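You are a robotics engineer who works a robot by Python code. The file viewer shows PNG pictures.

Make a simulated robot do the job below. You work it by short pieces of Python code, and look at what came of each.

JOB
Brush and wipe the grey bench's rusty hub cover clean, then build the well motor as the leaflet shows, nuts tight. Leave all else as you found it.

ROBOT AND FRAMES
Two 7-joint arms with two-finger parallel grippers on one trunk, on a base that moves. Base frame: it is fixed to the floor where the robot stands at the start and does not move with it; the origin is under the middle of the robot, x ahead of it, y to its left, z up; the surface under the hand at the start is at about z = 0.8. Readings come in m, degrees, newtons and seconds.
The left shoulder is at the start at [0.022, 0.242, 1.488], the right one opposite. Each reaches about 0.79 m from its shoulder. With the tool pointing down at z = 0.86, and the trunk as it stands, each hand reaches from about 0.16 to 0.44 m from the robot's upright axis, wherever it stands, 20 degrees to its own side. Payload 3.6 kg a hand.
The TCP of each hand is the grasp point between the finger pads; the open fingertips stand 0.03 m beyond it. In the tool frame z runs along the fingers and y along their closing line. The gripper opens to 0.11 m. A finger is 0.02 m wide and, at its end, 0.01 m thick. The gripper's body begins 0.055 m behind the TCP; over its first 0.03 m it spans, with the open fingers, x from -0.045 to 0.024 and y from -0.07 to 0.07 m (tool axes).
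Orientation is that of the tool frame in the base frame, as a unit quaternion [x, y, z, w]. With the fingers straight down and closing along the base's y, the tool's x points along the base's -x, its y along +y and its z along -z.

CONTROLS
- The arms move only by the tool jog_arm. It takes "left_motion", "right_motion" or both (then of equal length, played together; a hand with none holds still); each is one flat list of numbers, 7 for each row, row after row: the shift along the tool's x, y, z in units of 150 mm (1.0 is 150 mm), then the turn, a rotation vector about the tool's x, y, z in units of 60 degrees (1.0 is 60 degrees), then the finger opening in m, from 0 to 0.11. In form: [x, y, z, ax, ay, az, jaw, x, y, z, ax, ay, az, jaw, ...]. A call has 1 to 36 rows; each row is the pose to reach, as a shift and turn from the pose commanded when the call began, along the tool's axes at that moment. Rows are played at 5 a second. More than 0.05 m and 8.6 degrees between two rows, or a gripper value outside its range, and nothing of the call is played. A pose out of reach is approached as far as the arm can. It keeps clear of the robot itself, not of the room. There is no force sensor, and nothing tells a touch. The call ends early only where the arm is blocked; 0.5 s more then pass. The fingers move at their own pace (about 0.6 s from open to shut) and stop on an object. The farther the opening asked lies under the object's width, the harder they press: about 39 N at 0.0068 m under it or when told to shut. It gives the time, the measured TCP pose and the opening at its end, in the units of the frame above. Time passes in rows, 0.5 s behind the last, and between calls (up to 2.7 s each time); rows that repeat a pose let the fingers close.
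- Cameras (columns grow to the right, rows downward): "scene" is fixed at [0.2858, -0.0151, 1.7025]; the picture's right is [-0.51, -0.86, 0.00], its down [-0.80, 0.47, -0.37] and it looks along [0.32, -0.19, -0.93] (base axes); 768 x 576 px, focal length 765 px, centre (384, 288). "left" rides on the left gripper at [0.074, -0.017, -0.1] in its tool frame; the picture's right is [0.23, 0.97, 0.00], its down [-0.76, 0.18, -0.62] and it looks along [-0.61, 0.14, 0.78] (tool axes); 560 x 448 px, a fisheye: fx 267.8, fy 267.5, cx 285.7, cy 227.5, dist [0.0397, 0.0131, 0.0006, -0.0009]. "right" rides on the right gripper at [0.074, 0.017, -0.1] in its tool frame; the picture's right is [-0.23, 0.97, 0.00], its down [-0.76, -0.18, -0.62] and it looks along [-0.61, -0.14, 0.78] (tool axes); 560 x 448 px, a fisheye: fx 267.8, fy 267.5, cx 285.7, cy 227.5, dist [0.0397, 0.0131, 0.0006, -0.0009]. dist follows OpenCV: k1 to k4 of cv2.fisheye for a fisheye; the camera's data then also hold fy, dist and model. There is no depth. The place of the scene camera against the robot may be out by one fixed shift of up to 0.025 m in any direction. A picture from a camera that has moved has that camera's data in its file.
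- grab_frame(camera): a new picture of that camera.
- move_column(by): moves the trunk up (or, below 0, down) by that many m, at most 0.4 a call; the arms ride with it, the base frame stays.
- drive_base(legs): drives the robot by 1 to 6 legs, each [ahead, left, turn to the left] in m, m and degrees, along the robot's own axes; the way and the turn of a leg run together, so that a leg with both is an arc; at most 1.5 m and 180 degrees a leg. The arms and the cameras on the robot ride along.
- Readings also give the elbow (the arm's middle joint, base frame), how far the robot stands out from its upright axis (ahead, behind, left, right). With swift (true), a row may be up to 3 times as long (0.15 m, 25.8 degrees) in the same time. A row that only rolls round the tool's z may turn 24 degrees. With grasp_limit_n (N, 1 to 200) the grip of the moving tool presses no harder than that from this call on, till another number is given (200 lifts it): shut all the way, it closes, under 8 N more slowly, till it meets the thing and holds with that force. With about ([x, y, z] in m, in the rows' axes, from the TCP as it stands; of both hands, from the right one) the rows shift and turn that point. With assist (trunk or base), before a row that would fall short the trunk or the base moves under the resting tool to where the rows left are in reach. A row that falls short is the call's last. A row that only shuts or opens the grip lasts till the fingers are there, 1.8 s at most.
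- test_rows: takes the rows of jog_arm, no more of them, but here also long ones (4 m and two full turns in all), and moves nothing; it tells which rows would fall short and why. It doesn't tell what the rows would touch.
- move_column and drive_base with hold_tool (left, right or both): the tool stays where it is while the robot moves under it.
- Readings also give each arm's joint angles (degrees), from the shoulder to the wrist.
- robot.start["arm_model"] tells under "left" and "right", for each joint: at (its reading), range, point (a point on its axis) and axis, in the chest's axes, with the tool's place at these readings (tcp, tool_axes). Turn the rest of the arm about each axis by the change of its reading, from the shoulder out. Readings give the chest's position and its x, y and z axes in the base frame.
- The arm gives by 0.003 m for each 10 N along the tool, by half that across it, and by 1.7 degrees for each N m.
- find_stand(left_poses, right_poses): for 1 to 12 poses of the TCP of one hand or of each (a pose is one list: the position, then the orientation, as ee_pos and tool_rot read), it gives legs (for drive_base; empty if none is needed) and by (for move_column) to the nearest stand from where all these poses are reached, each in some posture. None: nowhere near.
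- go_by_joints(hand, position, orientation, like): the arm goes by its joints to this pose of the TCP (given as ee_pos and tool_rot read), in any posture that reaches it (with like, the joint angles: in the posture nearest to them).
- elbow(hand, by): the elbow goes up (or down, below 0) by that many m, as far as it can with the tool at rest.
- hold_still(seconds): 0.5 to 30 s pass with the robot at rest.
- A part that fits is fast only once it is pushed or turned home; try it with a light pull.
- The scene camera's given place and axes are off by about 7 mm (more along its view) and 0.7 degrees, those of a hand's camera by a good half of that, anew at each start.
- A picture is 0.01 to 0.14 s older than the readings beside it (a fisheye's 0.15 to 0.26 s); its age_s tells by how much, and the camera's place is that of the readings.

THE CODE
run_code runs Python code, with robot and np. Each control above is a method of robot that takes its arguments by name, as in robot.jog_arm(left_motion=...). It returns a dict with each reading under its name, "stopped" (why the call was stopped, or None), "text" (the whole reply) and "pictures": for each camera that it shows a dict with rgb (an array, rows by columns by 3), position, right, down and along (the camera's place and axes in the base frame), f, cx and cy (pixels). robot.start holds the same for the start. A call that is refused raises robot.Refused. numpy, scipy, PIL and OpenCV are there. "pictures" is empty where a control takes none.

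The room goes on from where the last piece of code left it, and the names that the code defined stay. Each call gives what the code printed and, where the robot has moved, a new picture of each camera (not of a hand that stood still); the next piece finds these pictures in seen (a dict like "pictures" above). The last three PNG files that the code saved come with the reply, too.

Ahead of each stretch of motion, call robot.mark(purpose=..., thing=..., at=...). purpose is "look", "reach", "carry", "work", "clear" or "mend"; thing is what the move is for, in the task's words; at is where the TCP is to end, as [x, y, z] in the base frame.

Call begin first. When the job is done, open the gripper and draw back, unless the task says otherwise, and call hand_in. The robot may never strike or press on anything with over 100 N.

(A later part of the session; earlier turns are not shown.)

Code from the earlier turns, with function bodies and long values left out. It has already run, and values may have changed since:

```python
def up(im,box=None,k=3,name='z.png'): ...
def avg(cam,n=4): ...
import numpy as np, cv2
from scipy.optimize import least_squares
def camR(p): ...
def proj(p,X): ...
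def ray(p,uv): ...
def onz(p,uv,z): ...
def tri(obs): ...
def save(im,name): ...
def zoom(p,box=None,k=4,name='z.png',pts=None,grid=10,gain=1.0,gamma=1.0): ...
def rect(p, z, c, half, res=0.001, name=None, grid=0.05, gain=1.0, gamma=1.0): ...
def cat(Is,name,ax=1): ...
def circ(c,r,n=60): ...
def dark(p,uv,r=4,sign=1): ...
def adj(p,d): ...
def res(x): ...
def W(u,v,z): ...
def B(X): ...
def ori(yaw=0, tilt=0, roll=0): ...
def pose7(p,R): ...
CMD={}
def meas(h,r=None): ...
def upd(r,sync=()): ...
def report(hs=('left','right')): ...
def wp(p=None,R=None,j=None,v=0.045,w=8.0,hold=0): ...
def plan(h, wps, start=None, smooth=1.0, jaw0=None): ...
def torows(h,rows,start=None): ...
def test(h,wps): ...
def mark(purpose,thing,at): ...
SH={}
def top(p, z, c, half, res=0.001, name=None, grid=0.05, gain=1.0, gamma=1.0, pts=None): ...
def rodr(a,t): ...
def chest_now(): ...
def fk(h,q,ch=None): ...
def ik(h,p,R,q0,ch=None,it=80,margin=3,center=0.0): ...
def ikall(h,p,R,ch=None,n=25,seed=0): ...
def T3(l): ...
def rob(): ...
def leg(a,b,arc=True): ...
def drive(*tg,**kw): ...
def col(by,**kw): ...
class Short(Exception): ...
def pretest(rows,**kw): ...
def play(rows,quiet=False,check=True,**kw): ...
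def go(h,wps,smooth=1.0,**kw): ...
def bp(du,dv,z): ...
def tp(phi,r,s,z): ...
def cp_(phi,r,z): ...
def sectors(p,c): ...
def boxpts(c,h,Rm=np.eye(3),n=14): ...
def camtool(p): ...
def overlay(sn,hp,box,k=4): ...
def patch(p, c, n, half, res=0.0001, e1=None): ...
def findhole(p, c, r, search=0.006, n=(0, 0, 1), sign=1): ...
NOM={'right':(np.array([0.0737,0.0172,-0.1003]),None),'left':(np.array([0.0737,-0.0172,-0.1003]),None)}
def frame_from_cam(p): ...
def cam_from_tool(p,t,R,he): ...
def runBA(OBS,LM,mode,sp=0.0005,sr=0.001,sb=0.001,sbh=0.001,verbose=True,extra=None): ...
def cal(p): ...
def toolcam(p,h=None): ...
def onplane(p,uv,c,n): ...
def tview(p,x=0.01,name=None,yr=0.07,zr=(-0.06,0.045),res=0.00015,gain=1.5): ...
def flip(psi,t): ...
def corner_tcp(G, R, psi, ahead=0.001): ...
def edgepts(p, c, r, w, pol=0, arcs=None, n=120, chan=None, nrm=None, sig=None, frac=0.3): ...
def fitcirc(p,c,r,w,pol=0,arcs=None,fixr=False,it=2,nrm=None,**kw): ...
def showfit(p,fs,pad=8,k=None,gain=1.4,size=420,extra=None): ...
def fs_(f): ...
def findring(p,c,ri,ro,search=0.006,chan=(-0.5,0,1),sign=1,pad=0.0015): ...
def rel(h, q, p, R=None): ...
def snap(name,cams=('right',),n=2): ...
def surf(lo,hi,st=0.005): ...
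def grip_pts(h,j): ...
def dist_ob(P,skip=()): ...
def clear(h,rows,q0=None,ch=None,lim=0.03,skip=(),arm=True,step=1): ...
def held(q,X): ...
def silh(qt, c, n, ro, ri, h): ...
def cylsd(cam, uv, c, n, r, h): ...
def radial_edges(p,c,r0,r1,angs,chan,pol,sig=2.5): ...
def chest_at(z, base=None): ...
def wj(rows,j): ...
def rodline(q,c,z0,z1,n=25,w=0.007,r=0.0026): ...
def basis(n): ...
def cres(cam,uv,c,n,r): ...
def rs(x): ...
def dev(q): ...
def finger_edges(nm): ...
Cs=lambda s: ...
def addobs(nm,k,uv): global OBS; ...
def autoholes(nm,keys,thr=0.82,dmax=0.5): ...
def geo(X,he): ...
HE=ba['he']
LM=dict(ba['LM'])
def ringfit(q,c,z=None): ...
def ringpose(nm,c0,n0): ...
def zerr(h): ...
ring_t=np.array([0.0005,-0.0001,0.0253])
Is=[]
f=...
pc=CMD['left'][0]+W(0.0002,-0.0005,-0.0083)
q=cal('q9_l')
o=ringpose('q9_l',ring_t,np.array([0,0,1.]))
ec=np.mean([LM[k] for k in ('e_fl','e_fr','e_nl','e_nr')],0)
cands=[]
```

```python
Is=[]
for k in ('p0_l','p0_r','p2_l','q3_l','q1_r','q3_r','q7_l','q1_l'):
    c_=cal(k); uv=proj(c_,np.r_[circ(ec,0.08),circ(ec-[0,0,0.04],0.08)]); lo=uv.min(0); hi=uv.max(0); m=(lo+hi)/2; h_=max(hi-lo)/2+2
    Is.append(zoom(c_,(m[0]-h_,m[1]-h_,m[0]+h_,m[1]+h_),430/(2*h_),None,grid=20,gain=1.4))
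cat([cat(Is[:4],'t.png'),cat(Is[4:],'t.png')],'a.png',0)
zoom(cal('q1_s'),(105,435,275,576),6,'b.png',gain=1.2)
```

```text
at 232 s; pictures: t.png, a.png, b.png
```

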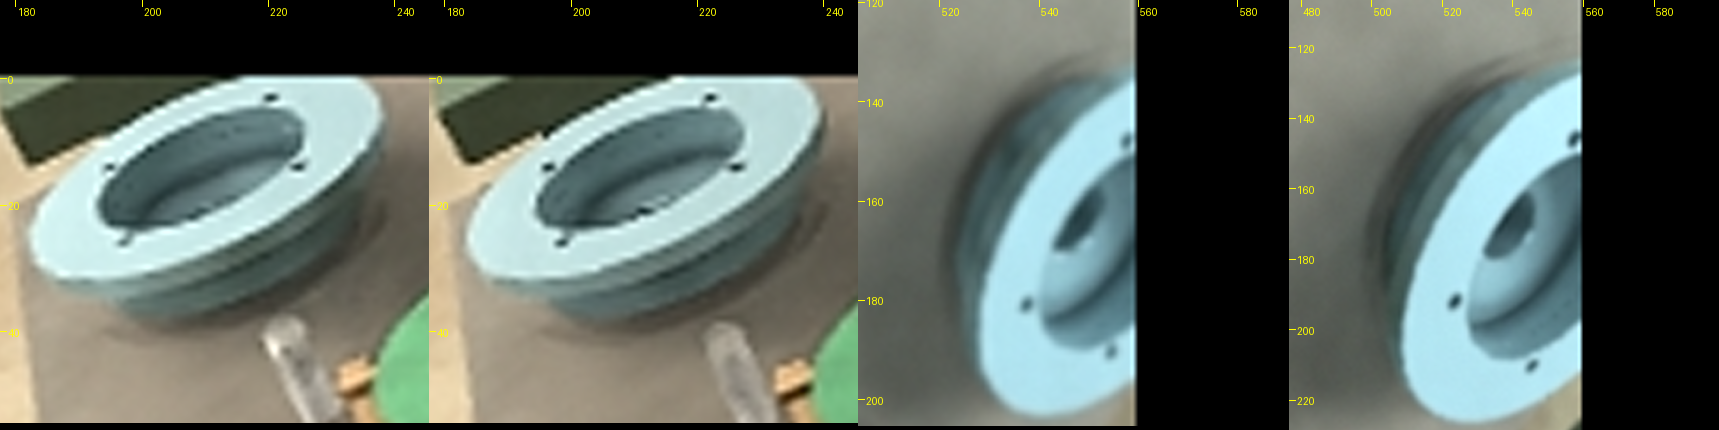

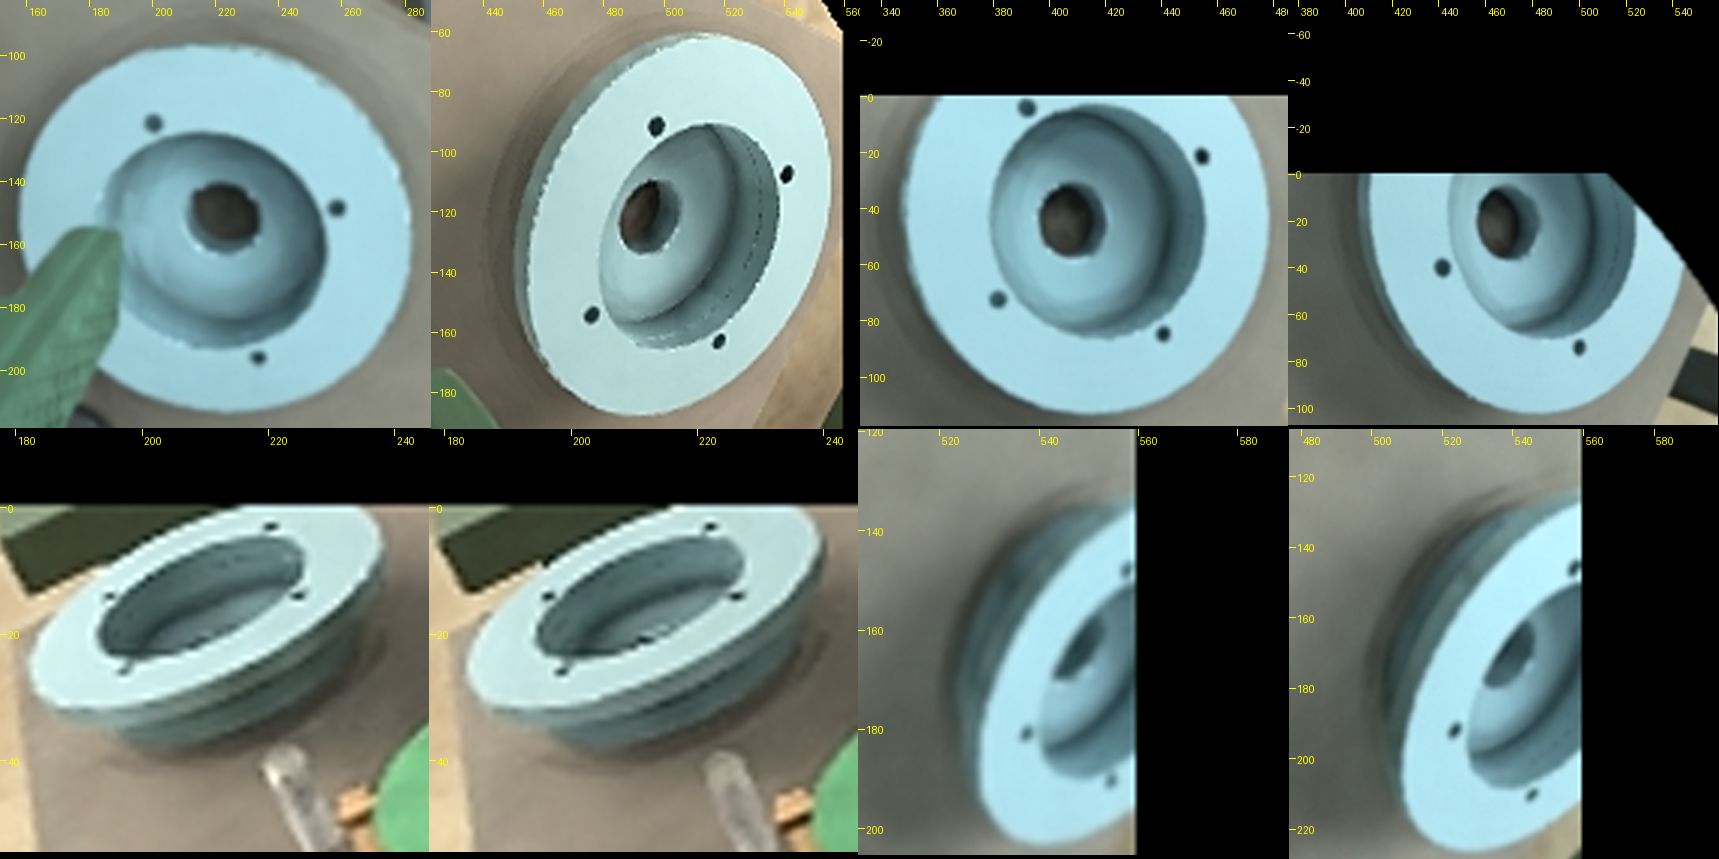

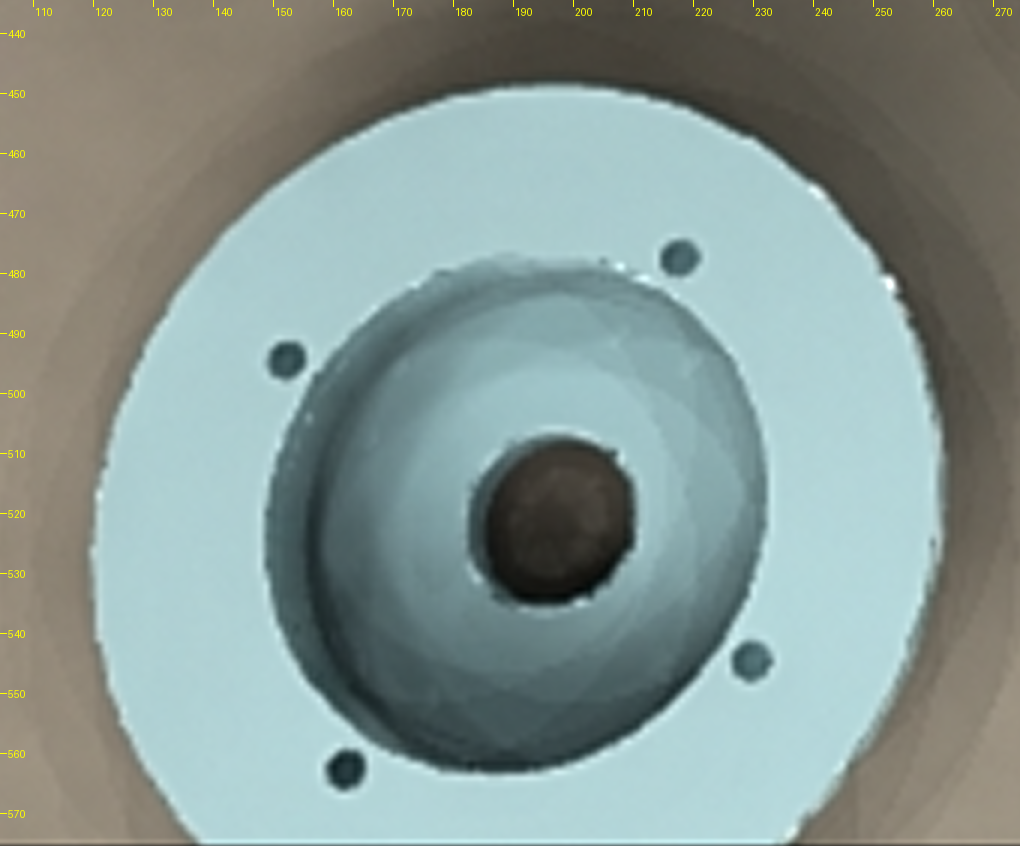

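```python
Is=[]
for k in ('p0_r','q1_s','p0_l'):
    c_=cal(k)
    f1=fitcirc(c_,ec,0.076,0.003,-1); f2=fitcirc(c_,ec,0.044,0.003,1); print(k,'outer',fs_(f1),'| recess',fs_(f2))
    for z in (0.812,0.816,0.82):
        f3=fitcirc(c_,np.r_[ec[:2],z],0.0155,0.004,1); print('   bore',fs_(f3))
    for kk in ('e_fl','e_fr','e_nl','e_nr'):
        f4=fitcirc(c_,LM[kk],0.0035,0.0015,1,n=40); print('   ',kk,fs_(f4))
c_=cal('q1_r'); f1=fitcirc(c_,ec,0.076,0.006,-1); print(fs_(f1)); e0=f1['c']
pts=[proj(c_,circ(e0+[0,0,-dz],r,90)) for dz,r in ((0,0.0755),(0.011,0.0755),(0.036,0.06),(0,0.044),(0.026,0.044))]
Is.append(zoom(c_,(178,0,244,44),12,None,pts=pts,gain=1.4))
c_=cal('p0_r'); f1=fitcirc(c_,ec,0.044,0.003,1); e0=f1['c']
pts=[proj(c_,circ(e0+[0,0,-dz],r,90)) for dz,r in ((0,0.0755),(0.011,0.0755),(0.026,0.0155),(0.041,0.0155),(0.026,0.044))]
Is.append(zoom(c_,(440,55,560,195),6,None,pts=pts,gain=1.4)); cat(Is,'a.png')
```

```text
p0_r outer c [379.15 238.66 840.83] r 75.00 n 117/119 rms 0.32 | recess c [379.02 238.7  840.83] r 44.80 n 116/116 rms 0.32
   bore c [379.35 240.11 812.  ] r 15.55 n 115/120 rms 0.29
   bore c [378.7  236.38 816.  ] r 15.31 n 115/120 rms 0.29
   bore c [378.07 232.63 820.  ] r 15.08 n 115/120 rms 0.28
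    e_fl c [415.07 274.47 841.13] r 3.43 n 40/40 rms 0.14
    e_fr c [415.27 203.   840.53] r 3.41 n 40/40 rms 0.13
    e_nl c [343.27 274.59 840.99] r 3.49 n 40/40 rms 0.17
    e_nr c [343.27 202.88 840.66] r 3.52 n 40/40 rms 0.18
q1_s outer c [379.89 237.88 840.83] r 75.16 n 86/89 rms 0.30 | recess c [379.95 238.07 840.83] r 44.61 n 111/114 rms 0.23
   bore c [380.28 238.25 812.  ] r 15.36 n 114/119 rms 0.29
   bore c [379.76 237.42 816.  ] r 15.29 n 115/119 rms 0.30
   bore c [379.25 236.6  820.  ] r 15.22 n 115/119 rms 0.29
    e_fl c [415.85 273.9  841.13] r 3.38 n 40/40 rms 0.09
    e_fr c [416.03 202.26 840.53] r 3.40 n 40/40 rms 0.15
    e_nl c [344.03 273.98 840.99] r 3.35 n 40/40 rms 0.11
    e_nr c [344.09 202.15 840.66] r 3.45 n 40/40 rms 0.13
p0_l outer c [380.49 237.08 840.83] r 75.05 n 91/98 rms 0.32 | recess c [380.41 236.98 840.83] r 44.32 n 98/100 rms 0.25
   bore c [381.1  237.11 812.  ] r 15.25 n 114/119 rms 0.33
   bore c [379.2  237.17 816.  ] r 15.07 n 114/119 rms 0.32
   bore c [377.31 237.23 820.  ] r 14.86 n 114/119 rms 0.31
    e_fl c [416.26 272.96 841.13] r 2.76 n 40/40 rms 0.14
    e_fr c [415.71 205.47 840.53] r 5.82 n 0/0 rms 9000.00
    e_nl c [344.56 272.85 840.99] r 3.03 n 40/40 rms 0.11
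    e_nr c [344.8  201.15 840.66] r 3.20 n 40/40 rms 0.09
c [379.76 238.29 840.83] r 74.80 n 87/87 rms 0.60
at 232 s; pictures: a.png
```

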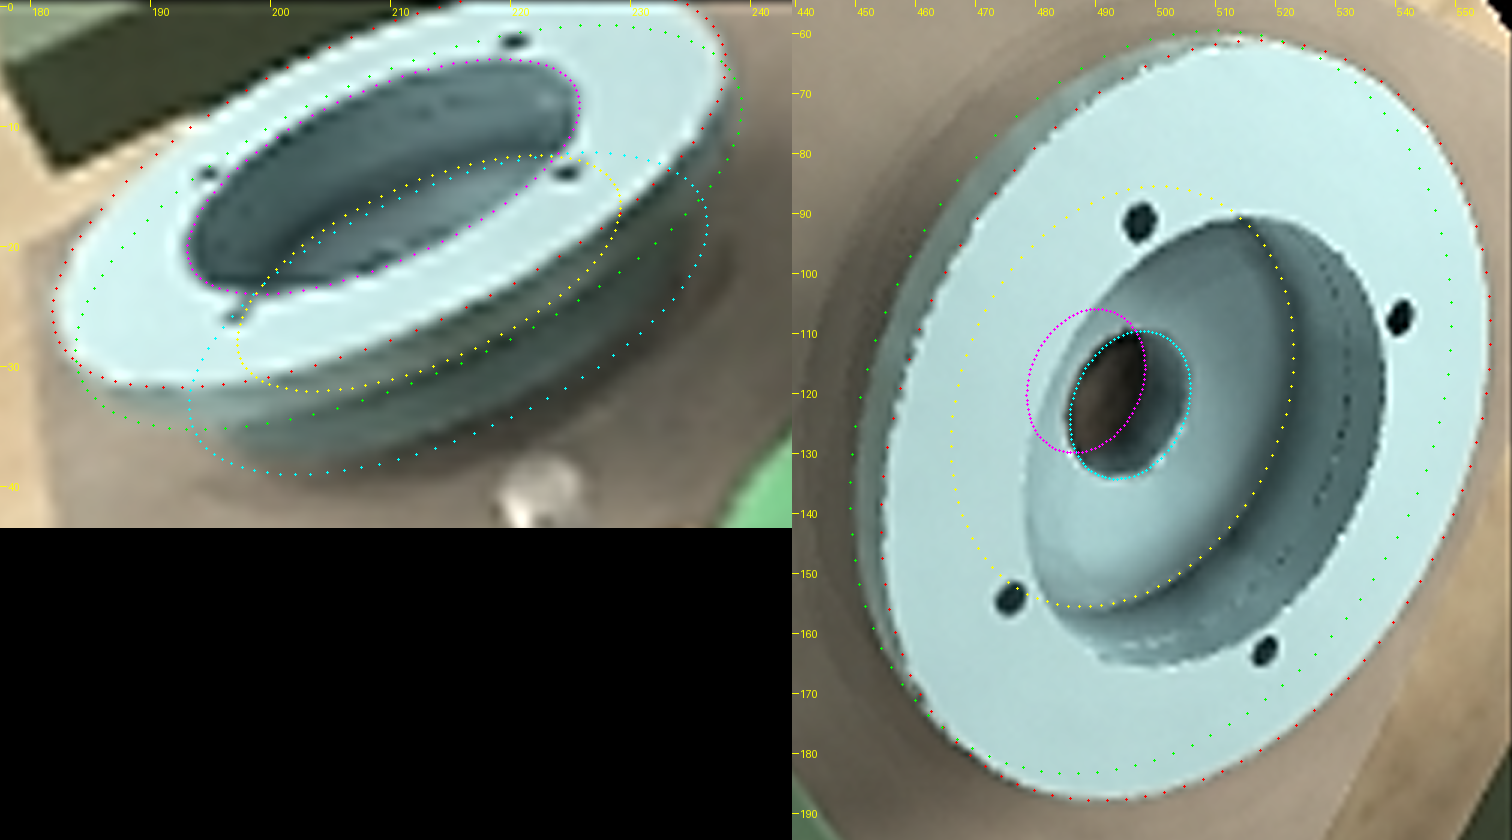

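```python
def pose_for_cam(h,C,R): return np.asarray(C)-R.apply(NOM[h][0]+HE[h][:3])
print(B(cal('q9_r')['position']))
RR=flip(84,72); pR=pose_for_cam('right',W(0.425,-0.49,1.165),RR); print(B(pR))
qv=cam_from_tool(SH['q9_r'],pR,RR,HE['right'])
print(proj(qv,circ(W(0.443,-0.269,1.078),0.075,8)).round(), proj(qv,W(0.443,-0.269,0.866)))
p0=CMD['left'][0]+W(-0.0004,0,-0.0008)
eb=B(ec); gE=W(eb[0]+0.0598,eb[1],0.849)
rows1=plan('left',[wp(p0,v=0.004,hold=1),wp(j=0.103,hold=1)])
rows2=plan('left',[wp(np.r_[p0[:2],1.085],v=0.035),wp(W(0.46,-0.13,1.08),ori(-25),0.09),wp(W(0.445,0.20,0.95),ori(-85),0.055),wp(gE+[0,0,0.045],ori(-90),0.052,v=0.03),wp(gE+[0,0,0.035],v=0.01,hold=2)],start=(p0,CMD['left'][1]),jaw0=0.103)
rowsR=[(CMD['right'][0],CMD['right'][1],0.1)]*6+plan('right',[wp(pR,RR,v=0.02,w=4)])
clear('left',rows2,lim=0.03); clear('right',rowsR,lim=0.05)
n=len(rows1+rows2); print(n,pretest({'left':rows1+rows2,'right':rowsR+[rowsR[-1]]*(n-len(rowsR))}))
for z in (1.09,1.02):
    print(ik('left',W(0.503,-0.269,z),ori(-90),[100,-8,-85,90,130,-115,54]))
```

```text
[ 0.4195 -0.4607  1.1657]
[ 0.4161 -0.4139  1.0627]
[[355.  36.]
 [305.  32.]
 [251.  44.]
 [209.  70.]
 [198.  99.]
 [244. 112.]
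 [333.  92.]
 [375.  59.]] [316.0777 209.6849]
rows 19 ikerr 0.0023 q [ 40.  94. -52. 135. 102. -86. -14.] elbow [0.24 0.43 1.17] [(13.3, 'fing', 'stator', 0), (26.0, 'fing', 'rod1', 0), (26.9, 'fing', 'rod3', 0), (27.7, 'fing', 'rod0', 0), (28.4, 'fing', 'rod2', 4)]
rows 12 ikerr 0.0002 q [  47.   96.  -48.  121.  -35.   71. -113.] elbow [ 0.12 -0.67  1.18] []
22 (True, 'every row is in reach')
(array([ 110.9172,   -9.0188,  -80.2167,   75.3204,  142.6695, -125.0644,   45.791 ]), np.float64(1.4484894501492475e-06))
(array([ 101.6192,   -8.1402,  -82.7281,   79.4355,  131.4721, -120.0818,   44.487 ]), np.float64(5.5638505662585424e-05))
at 232 s; pictures: scene
```

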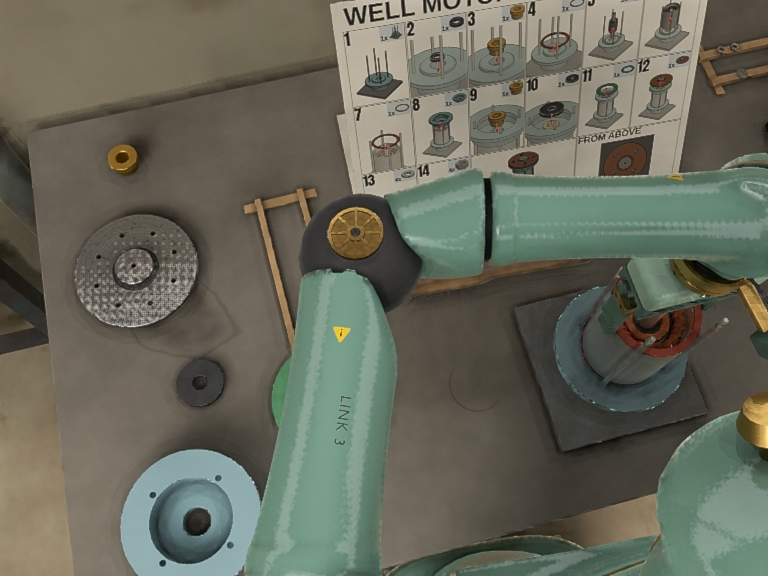

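```python
pR=pose_for_cam('right',W(0.425,-0.472,1.165),RR)
rows2=plan('left',[wp(np.r_[p0[:2],1.085],v=0.035),wp(W(0.47,-0.13,1.08),ori(-25),0.09),wp(W(0.49,0.08,1.0),ori(-62),0.07),wp(W(0.455,0.21,0.93),ori(-87),0.055),wp(gE+[0,0,0.045],ori(-90),0.052,v=0.03),wp(gE+[0,0,0.035],v=0.01,hold=2)],start=(p0,CMD['left'][1]),jaw0=0.103)
rowsR=[(CMD['right'][0],CMD['right'][1],0.1)]*5+plan('right',[wp(pR,RR,v=0.02,w=4)])
clear('left',rows2,lim=0.03)
mark('carry','second O-ring',p0)
play({'left':rows1})
mark('reach','end bell',gE)
play({'left':rows2,'right':rowsR})
snap('q10',('left','right','scene'),n=5)
zoom(SH['q10_r'],(220,70,390,240),5,'a.png',gain=1.4)
zoom(SH['q10_s'],(590,240,740,380),6,'b.png',gain=1.2)
```

```text
rows 19 ikerr 0.0002 q [  -8.   62.   13.  135.  113. -131.   -2.] elbow [0.21 0.4  1.02] [(13.1, 'fing', 'stator', 0), (26.0, 'fing', 'rod1', 0), (26.9, 'fing', 'rod3', 0), (27.7, 'fing', 'rod0', 0), (28.5, 'fing', 'rod2', 0)]
left B [ 0.4424 -0.2696  0.9981] err mm [-0.  -1.2 -2.2] deg [ 0.03 -0.23  0.02] jaw 0.1034 J [101.4, -8.6, -86.2, 91.0, 129.5, -114.8, 143.6] elb [0.49  0.015 1.171]
t 232.7 stopped None base [0.0601, -0.1285, -21.8] chest [0.1141, -0.1549, 1.1629] [-0.275, 0.488]
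left B [0.439  0.2387 0.8823] err mm [-0.8  0.5 -1.7] deg [0.   0.   0.06] jaw 0.052 J [32.0, 94.4, -44.2, 135.2, 101.6, -85.1, -14.5] elb [0.245 0.429 1.168]
right B [ 0.4149 -0.3971  1.0626] err mm [-1.1 -1.2 -0.1] deg [-0.19  0.2  -0.22] jaw 0.1 J [46.8, 95.3, -47.1, 124.7, -35.2, 66.6, -109.0] elb [ 0.126 -0.674  1.177]
t 236.9 stopped None base [0.0601, -0.1285, -21.8] chest [0.1158, -0.1551, 1.1612] [-0.275, 0.488]
at 237 s; pictures: scene, right, left, a.png, b.png
```

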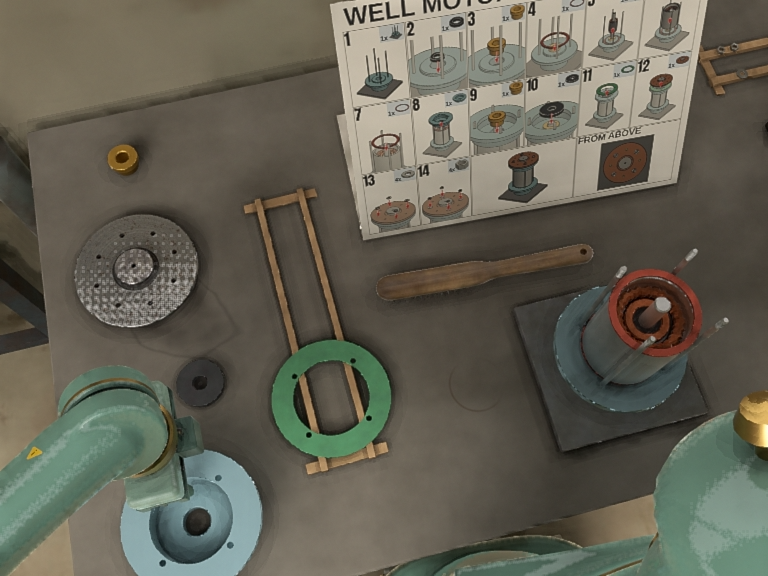

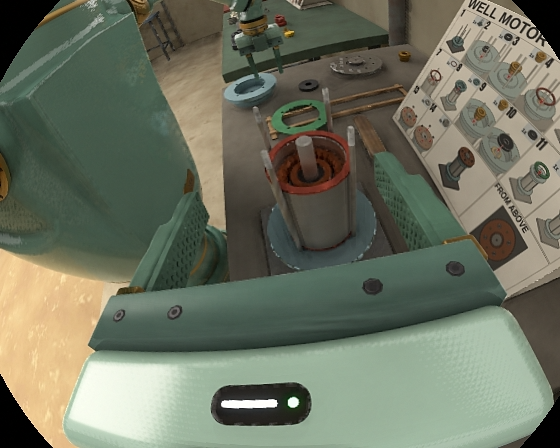

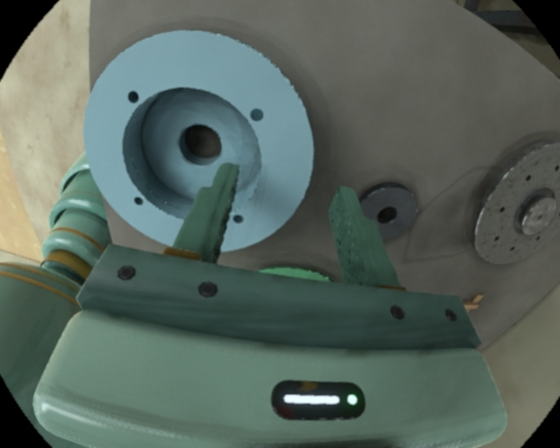

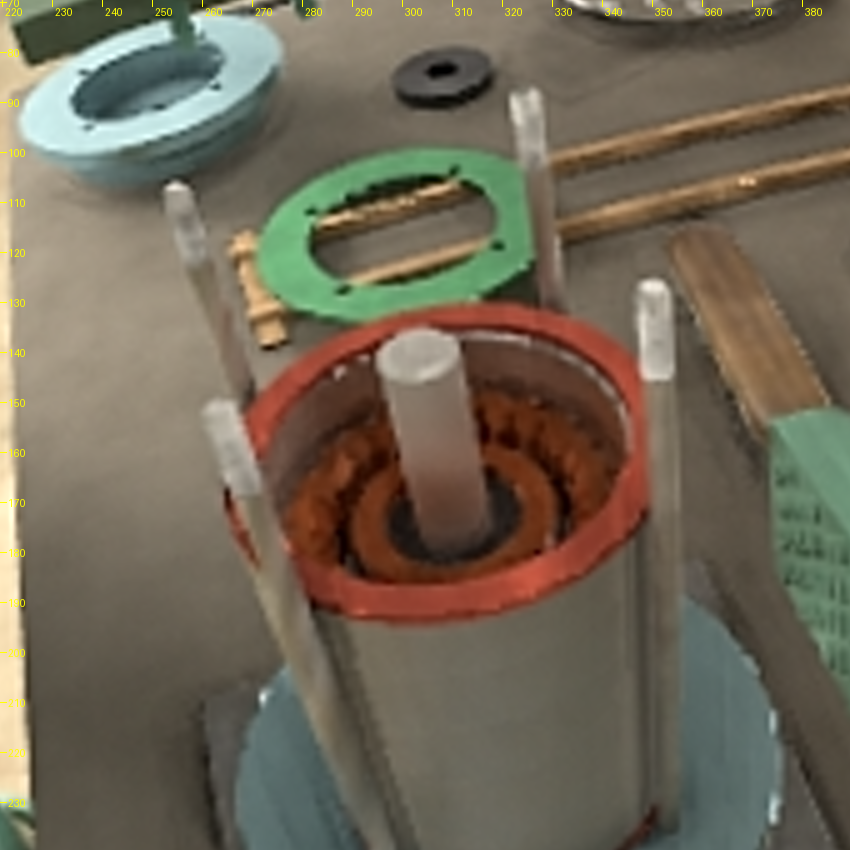

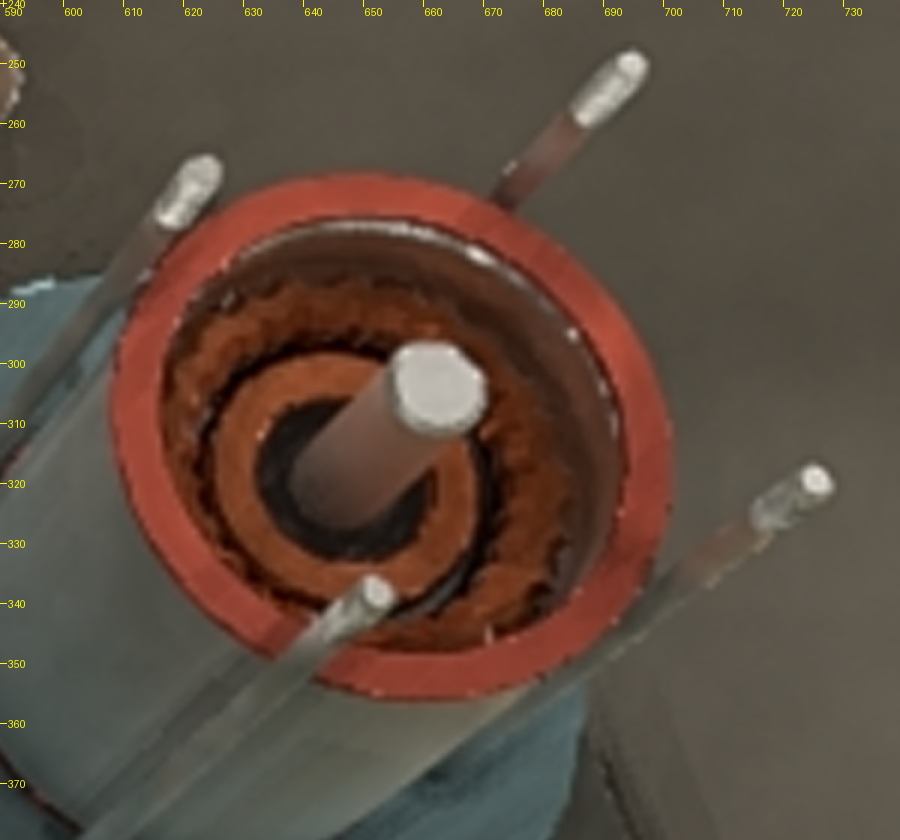

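```python
qs=cal('q10_s'); qr=cal('q10_r'); ql=cal('q10_l')
for qq in (qs,qr):
    f=ringfit(qq,W(0.4425,-0.2695,0.975)); print(B(f[0]),fs_(f[1]),fs_(f[2]))
SG=[(1,1),(1,-1),(-1,1),(-1,-1)]
Is=[]
for qq,k in ((qs,16),(qr,16)):
    row=[]
    for a,b in SG:
        c=W(0.4425+0.036*a,-0.2697+0.036*b,1.033); uv=proj(qq,c)
        row.append(zoom(qq,(uv[0]-13,uv[1]-8,uv[0]+13,uv[1]+22),k,None,pts=[proj(qq,np.r_[circ(c,0.0024,16),c[None]]),proj(qq,circ(c-[0,0,0.018],0.003,16))],grid=5,gain=1.2))
    Is.append(cat(row,'t.png'))
cat(Is,'a.png',0)
f1=fitcirc(ql,ec,0.075,0.003,-1); f2=fitcirc(ql,ec,0.0446,0.002,1); print(fs_(f1),fs_(f2))
fh=[fitcirc(ql,LM[kk],0.0034,0.0015,1,n=40) for kk in ('e_fl','e_fr','e_nl','e_nr')]
for f in fh: print(fs_(f))
showfit(ql,[f1,f2]+fh,size=800).save('b.png')
```

```text
[ 0.4441 -0.2716  0.975 ] c [ 444.11 -271.54  975.  ] r 46.47 n 117/118 rms 0.22 c [ 444.17 -271.68  975.  ] r 38.64 n 110/110 rms 0.24
[ 0.4448 -0.2669  0.975 ] c [ 444.49 -266.98  975.  ] r 47.48 n 74/92 rms 0.39 c [ 445.04 -266.77  975.  ] r 38.58 n 88/88 rms 0.35
c [379.5  237.2  840.83] r 75.53 n 93/97 rms 0.17 c [379.56 237.33 840.83] r 44.96 n 86/89 rms 0.18
c [415.89 273.44 841.13] r 3.51 n 40/40 rms 0.05
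c [415.59 200.71 840.53] r 3.37 n 40/40 rms 0.12
c [343.56 273.45 840.99] r 3.39 n 40/40 rms 0.05
c [343.1  200.9  840.66] r 3.25 n 40/40 rms 0.11
at 237 s; pictures: t.png, a.png, b.png
```

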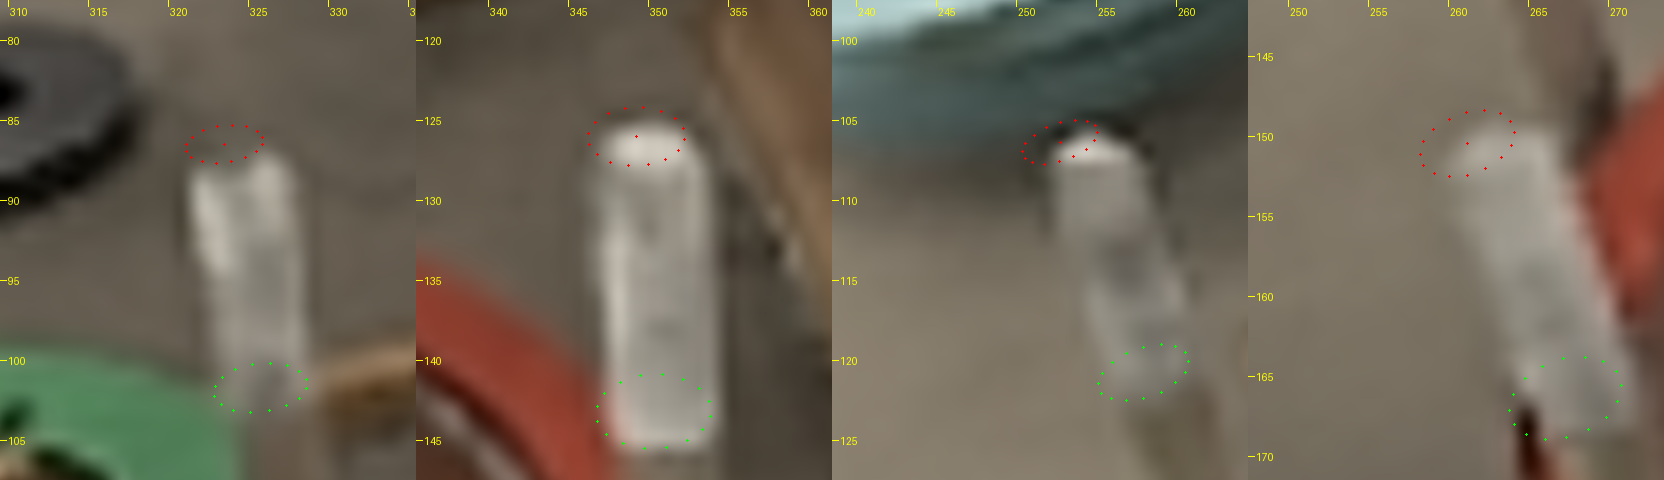

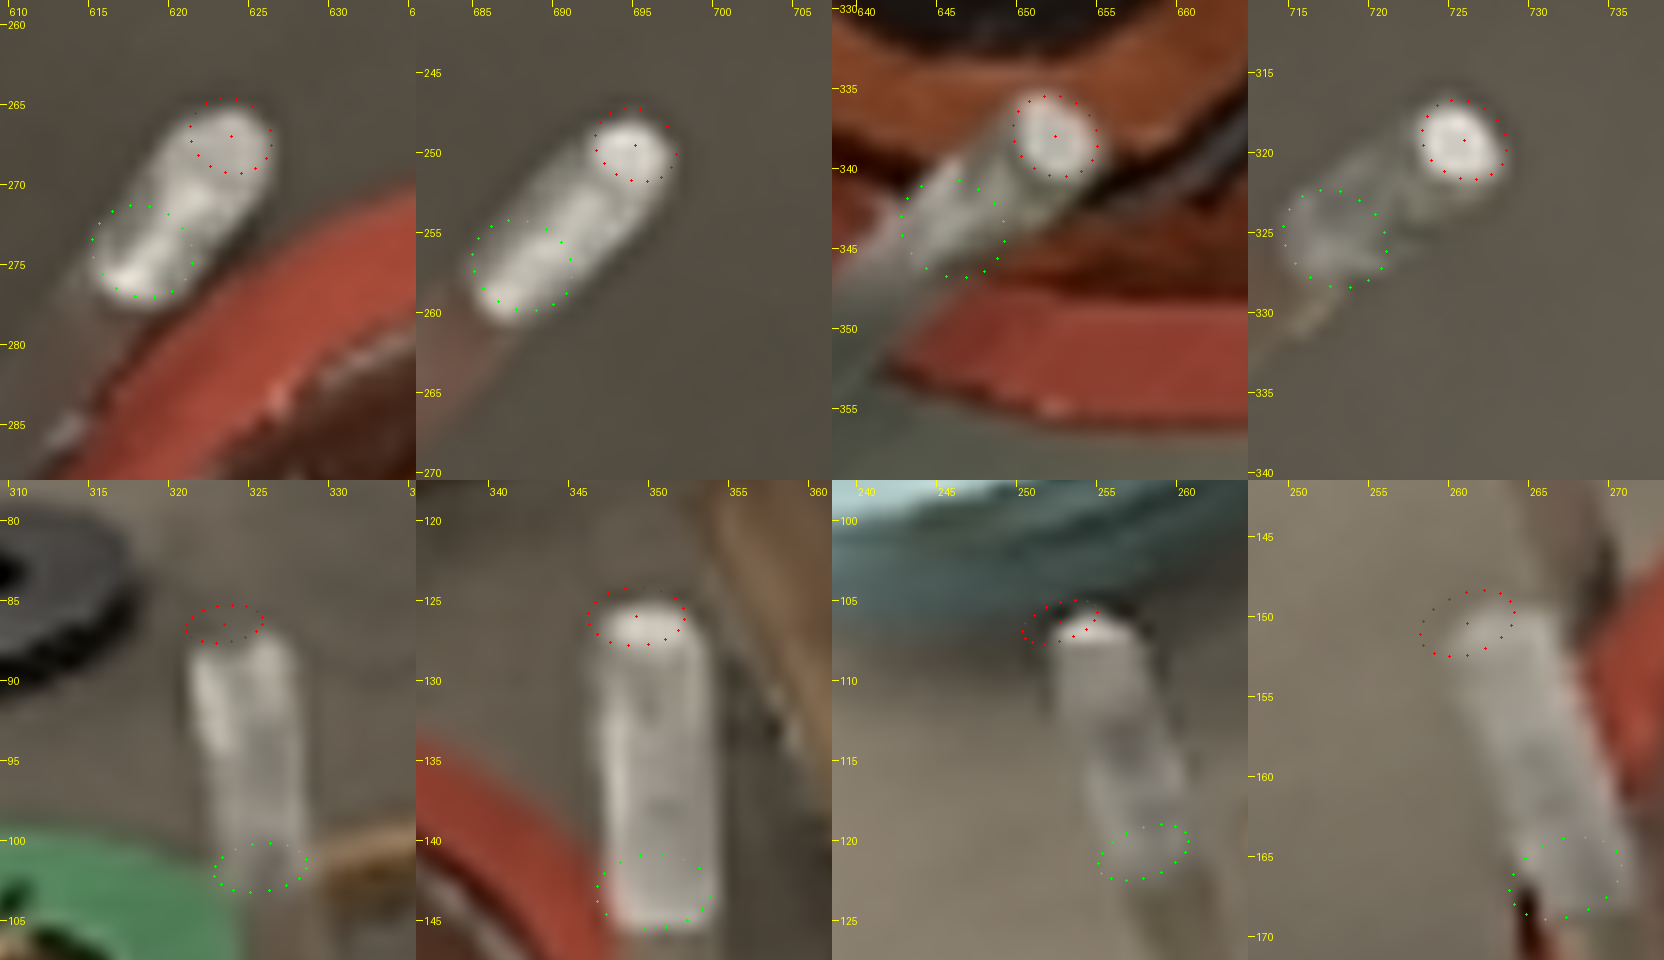

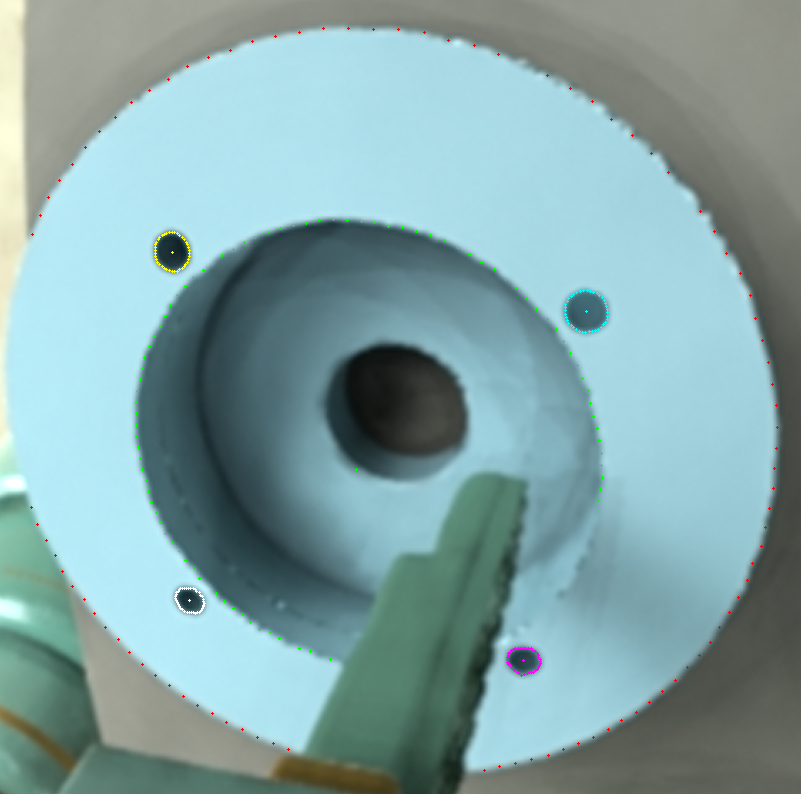

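```python
tipS=np.array([(623.5,267.6),(694.7,249.9),(652.3,338.0),(725.7,319.3)]); tipR=np.array([(324.4,87.3),(350.0,126.6),(254.7,106.6),(262.9,151.0)])
def square(c,sp,yaw):
    cs,sn=np.cos(yaw),np.sin(yaw); return np.array([W(c[0]+sp*(a*cs-b*sn),c[1]+sp*(a*sn+b*cs),c[2]) for a,b in SG])
def rs_(x):
    P=square(x[:3],x[3],x[4]); c2=adj(qr,x[5:11])
    return np.r_[(proj(qs,P)-tipS).ravel()/0.2,(proj(c2,P)-tipR).ravel()/0.3,x[5:8]/0.001,x[8:11]/0.003]
s_=least_squares(rs_,np.r_[0.4425,-0.2697,1.033,0.036,0,np.zeros(6)],x_scale=0.001); print(s_.x*1000,np.degrees(s_.x[4]),s_.fun.round(1))
for i in range(4): print(T3([(qs,tipS[i]),(qr,tipR[i])]))
RODS=s_.x[:5].copy(); qr2=adj(qr,s_.x[5:11])
fa=ringfit(qs,W(0.444,-0.27,0.977)); fb=ringfit(qr2,W(0.444,-0.27,0.977))
print('ring',T3([(qs,proj(qs,fa[0])),(qr2,proj(qr2,fb[0]))]))
fa=fitcirc(qs,W(0.443,-0.27,1.0),0.007,0.002,-1); fb=fitcirc(qr2,W(0.443,-0.27,1.0),0.007,0.002,-1); print(fs_(fa),fs_(fb),T3([(qs,fa['cuv']),(qr2,fb['cuv'])]))
A_=SH['q1_s']['rgb'];B_=SH['q10_s']['rgb']
st=W(0.44244,-0.27018,0.974)
cat([zoom(cal(k),(600,260,710,365),7.5,None,pts=[proj(qs,circ(st,0.0386)),proj(qs,circ(st,0.045))],gain=1.2) for k in ('q1_s','q10_s')],'a.png')
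```

```text
[ 442.6038 -269.7199 1032.0853   35.914     2.4638   -0.4969   -0.5639    0.5815   -0.2609    0.5897    2.7852] 0.1411630184556073 [ 1.  -0.8 -0.1 -0.  -0.1  0.8 -1.  -0.   0.4 -0.2  0.6  0.1 -1.5  1.   0.3 -0.7 -0.5 -0.6  0.6 -0.1  0.2  0.9]
(array([ 0.4789, -0.2337,  1.0318]), [[-0.1, -0.4], [-0.4, 0.2]])
(array([ 0.4789, -0.3056,  1.0321]), [[-0.1, -0.3], [-0.3, 0.1]])
(array([ 0.4075, -0.2339,  1.032 ]), [[-0.4, -0.8], [-0.7, 0.4]])
(array([ 0.4072, -0.3059,  1.032 ]), [[-0.2, -0.4], [-0.5, 0.3]])
ring (array([ 0.4434, -0.2702,  0.978 ]), [[-0.0, -0.0], [-0.0, 0.0]])
c [ 443.52 -270.87 1000.  ] r 7.15 n 95/100 rms 0.32 c [ 442.66 -267.39 1000.  ] r 8.22 n 118/118 rms 0.23 (array([ 0.4427, -0.2699,  1.0021]), [[0.1, 0.3], [0.3, -0.1]])
at 237 s; pictures: a.png
```

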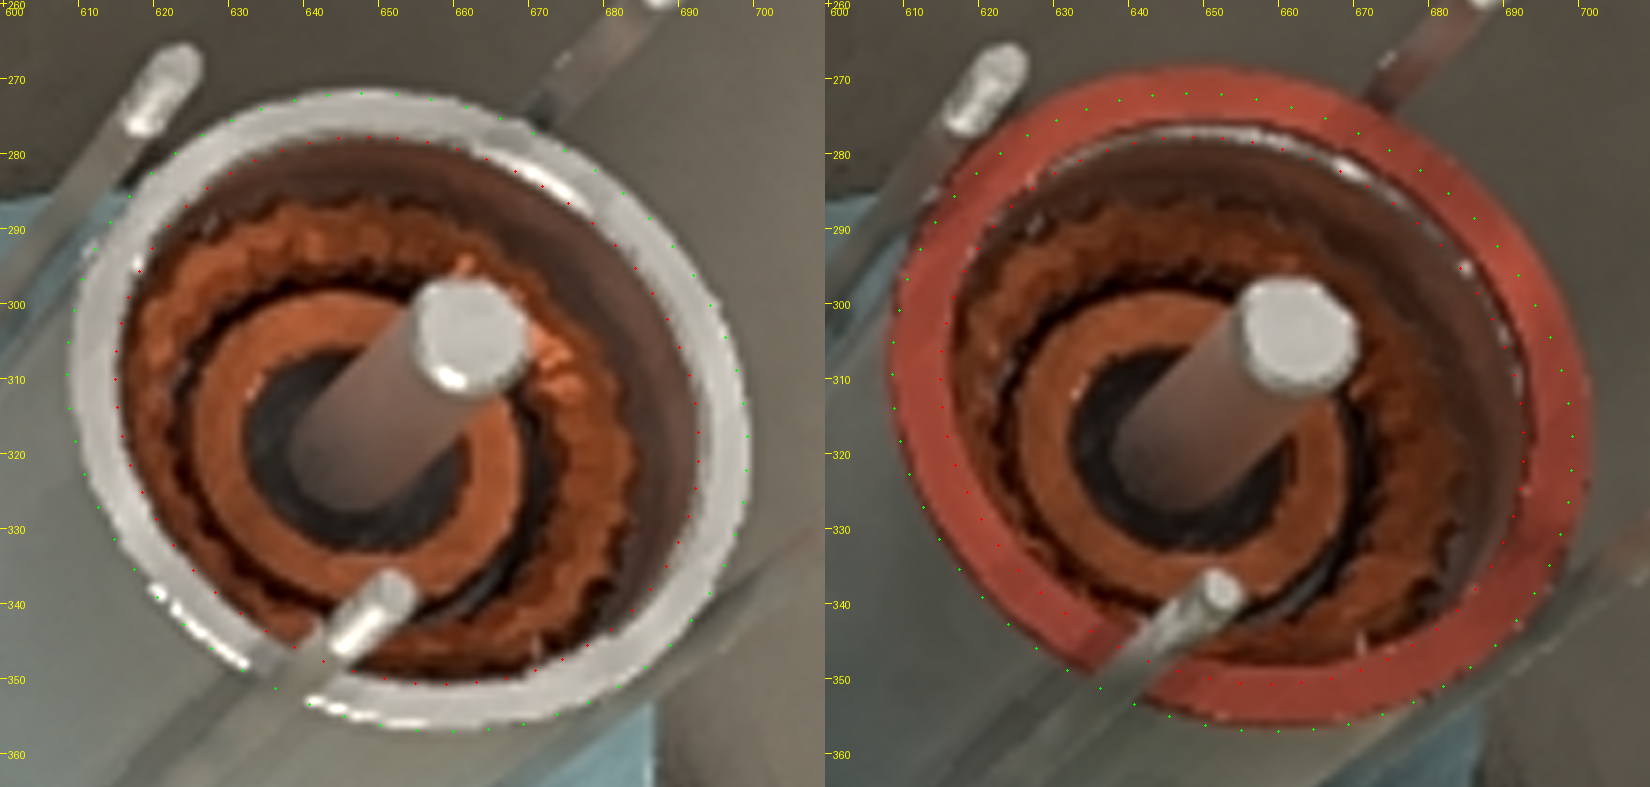

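```python
cands=[]
bc=LM['bore']
for k,v in SH.items():
    if k[0]!='p' or k[-1]=='s': continue
    try: c_=cal(k)
    except Exception as e: continue
    d=bc-c_['position']; dist=np.linalg.norm(d); uv=proj(c_,bc); H,Wd=c_['rgb'].shape[:2]
    if 60<uv[0]<Wd-60 and 30<uv[1]<260 and (camR(c_)@d)[2]>0 and dist<0.26:
        cands.append((k,float(round(dist,2)),round(np.degrees(np.arcsin(-d[2]/dist)))))
print(cands)
```

```text
[('p28_r', 0.23, 53), ('p29_r', 0.17, 67), ('p30_r', 0.16, 66), ('p31_r', 0.16, 65), ('p32_r', 0.16, 65), ('p33_r', 0.16, 65), ('p37_r', 0.18, 61), ('p38_r', 0.16, 58), ('p39_r', 0.16, 56), ('p40_r', 0.16, 57), ('p41_r', 0.17, 58), ('p49_l', 0.17, 64), ('p50_l', 0.16, 62), ('p51_l', 0.16, 62), ('p58_r', 0.24, 72), ('p65_r', 0.23, 70), ('p66_r', 0.23, 70), ('p67_r', 0.25, 71)]
at 237 s; pictures: none, as the robot has not moved
```

```python
Is=[]
for k in ('p28_r','p37_r','p51_l'):
    c_=cal(k); uv=proj(c_,circ(bc,0.05)); lo=uv.min(0); hi=uv.max(0); m=(lo+hi)/2; h_=max(hi-lo)/2+2
    Is.append(zoom(c_,(m[0]-h_,m[1]-h_,m[0]+h_,m[1]+h_),620/(2*h_),None,grid=20,gain=1.4,pts=[proj(c_,circ(bc,0.038,24))]))
cat(Is,'a.png')
cat([top(cal(k),0.868,B(bc)[:2],0.052,0.00012,None,grid=0.01,gain=1.5) for k in ('p37_r','p51_l')],'b.png')
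```

```text
at 237 s; pictures: a.png, b.png
```

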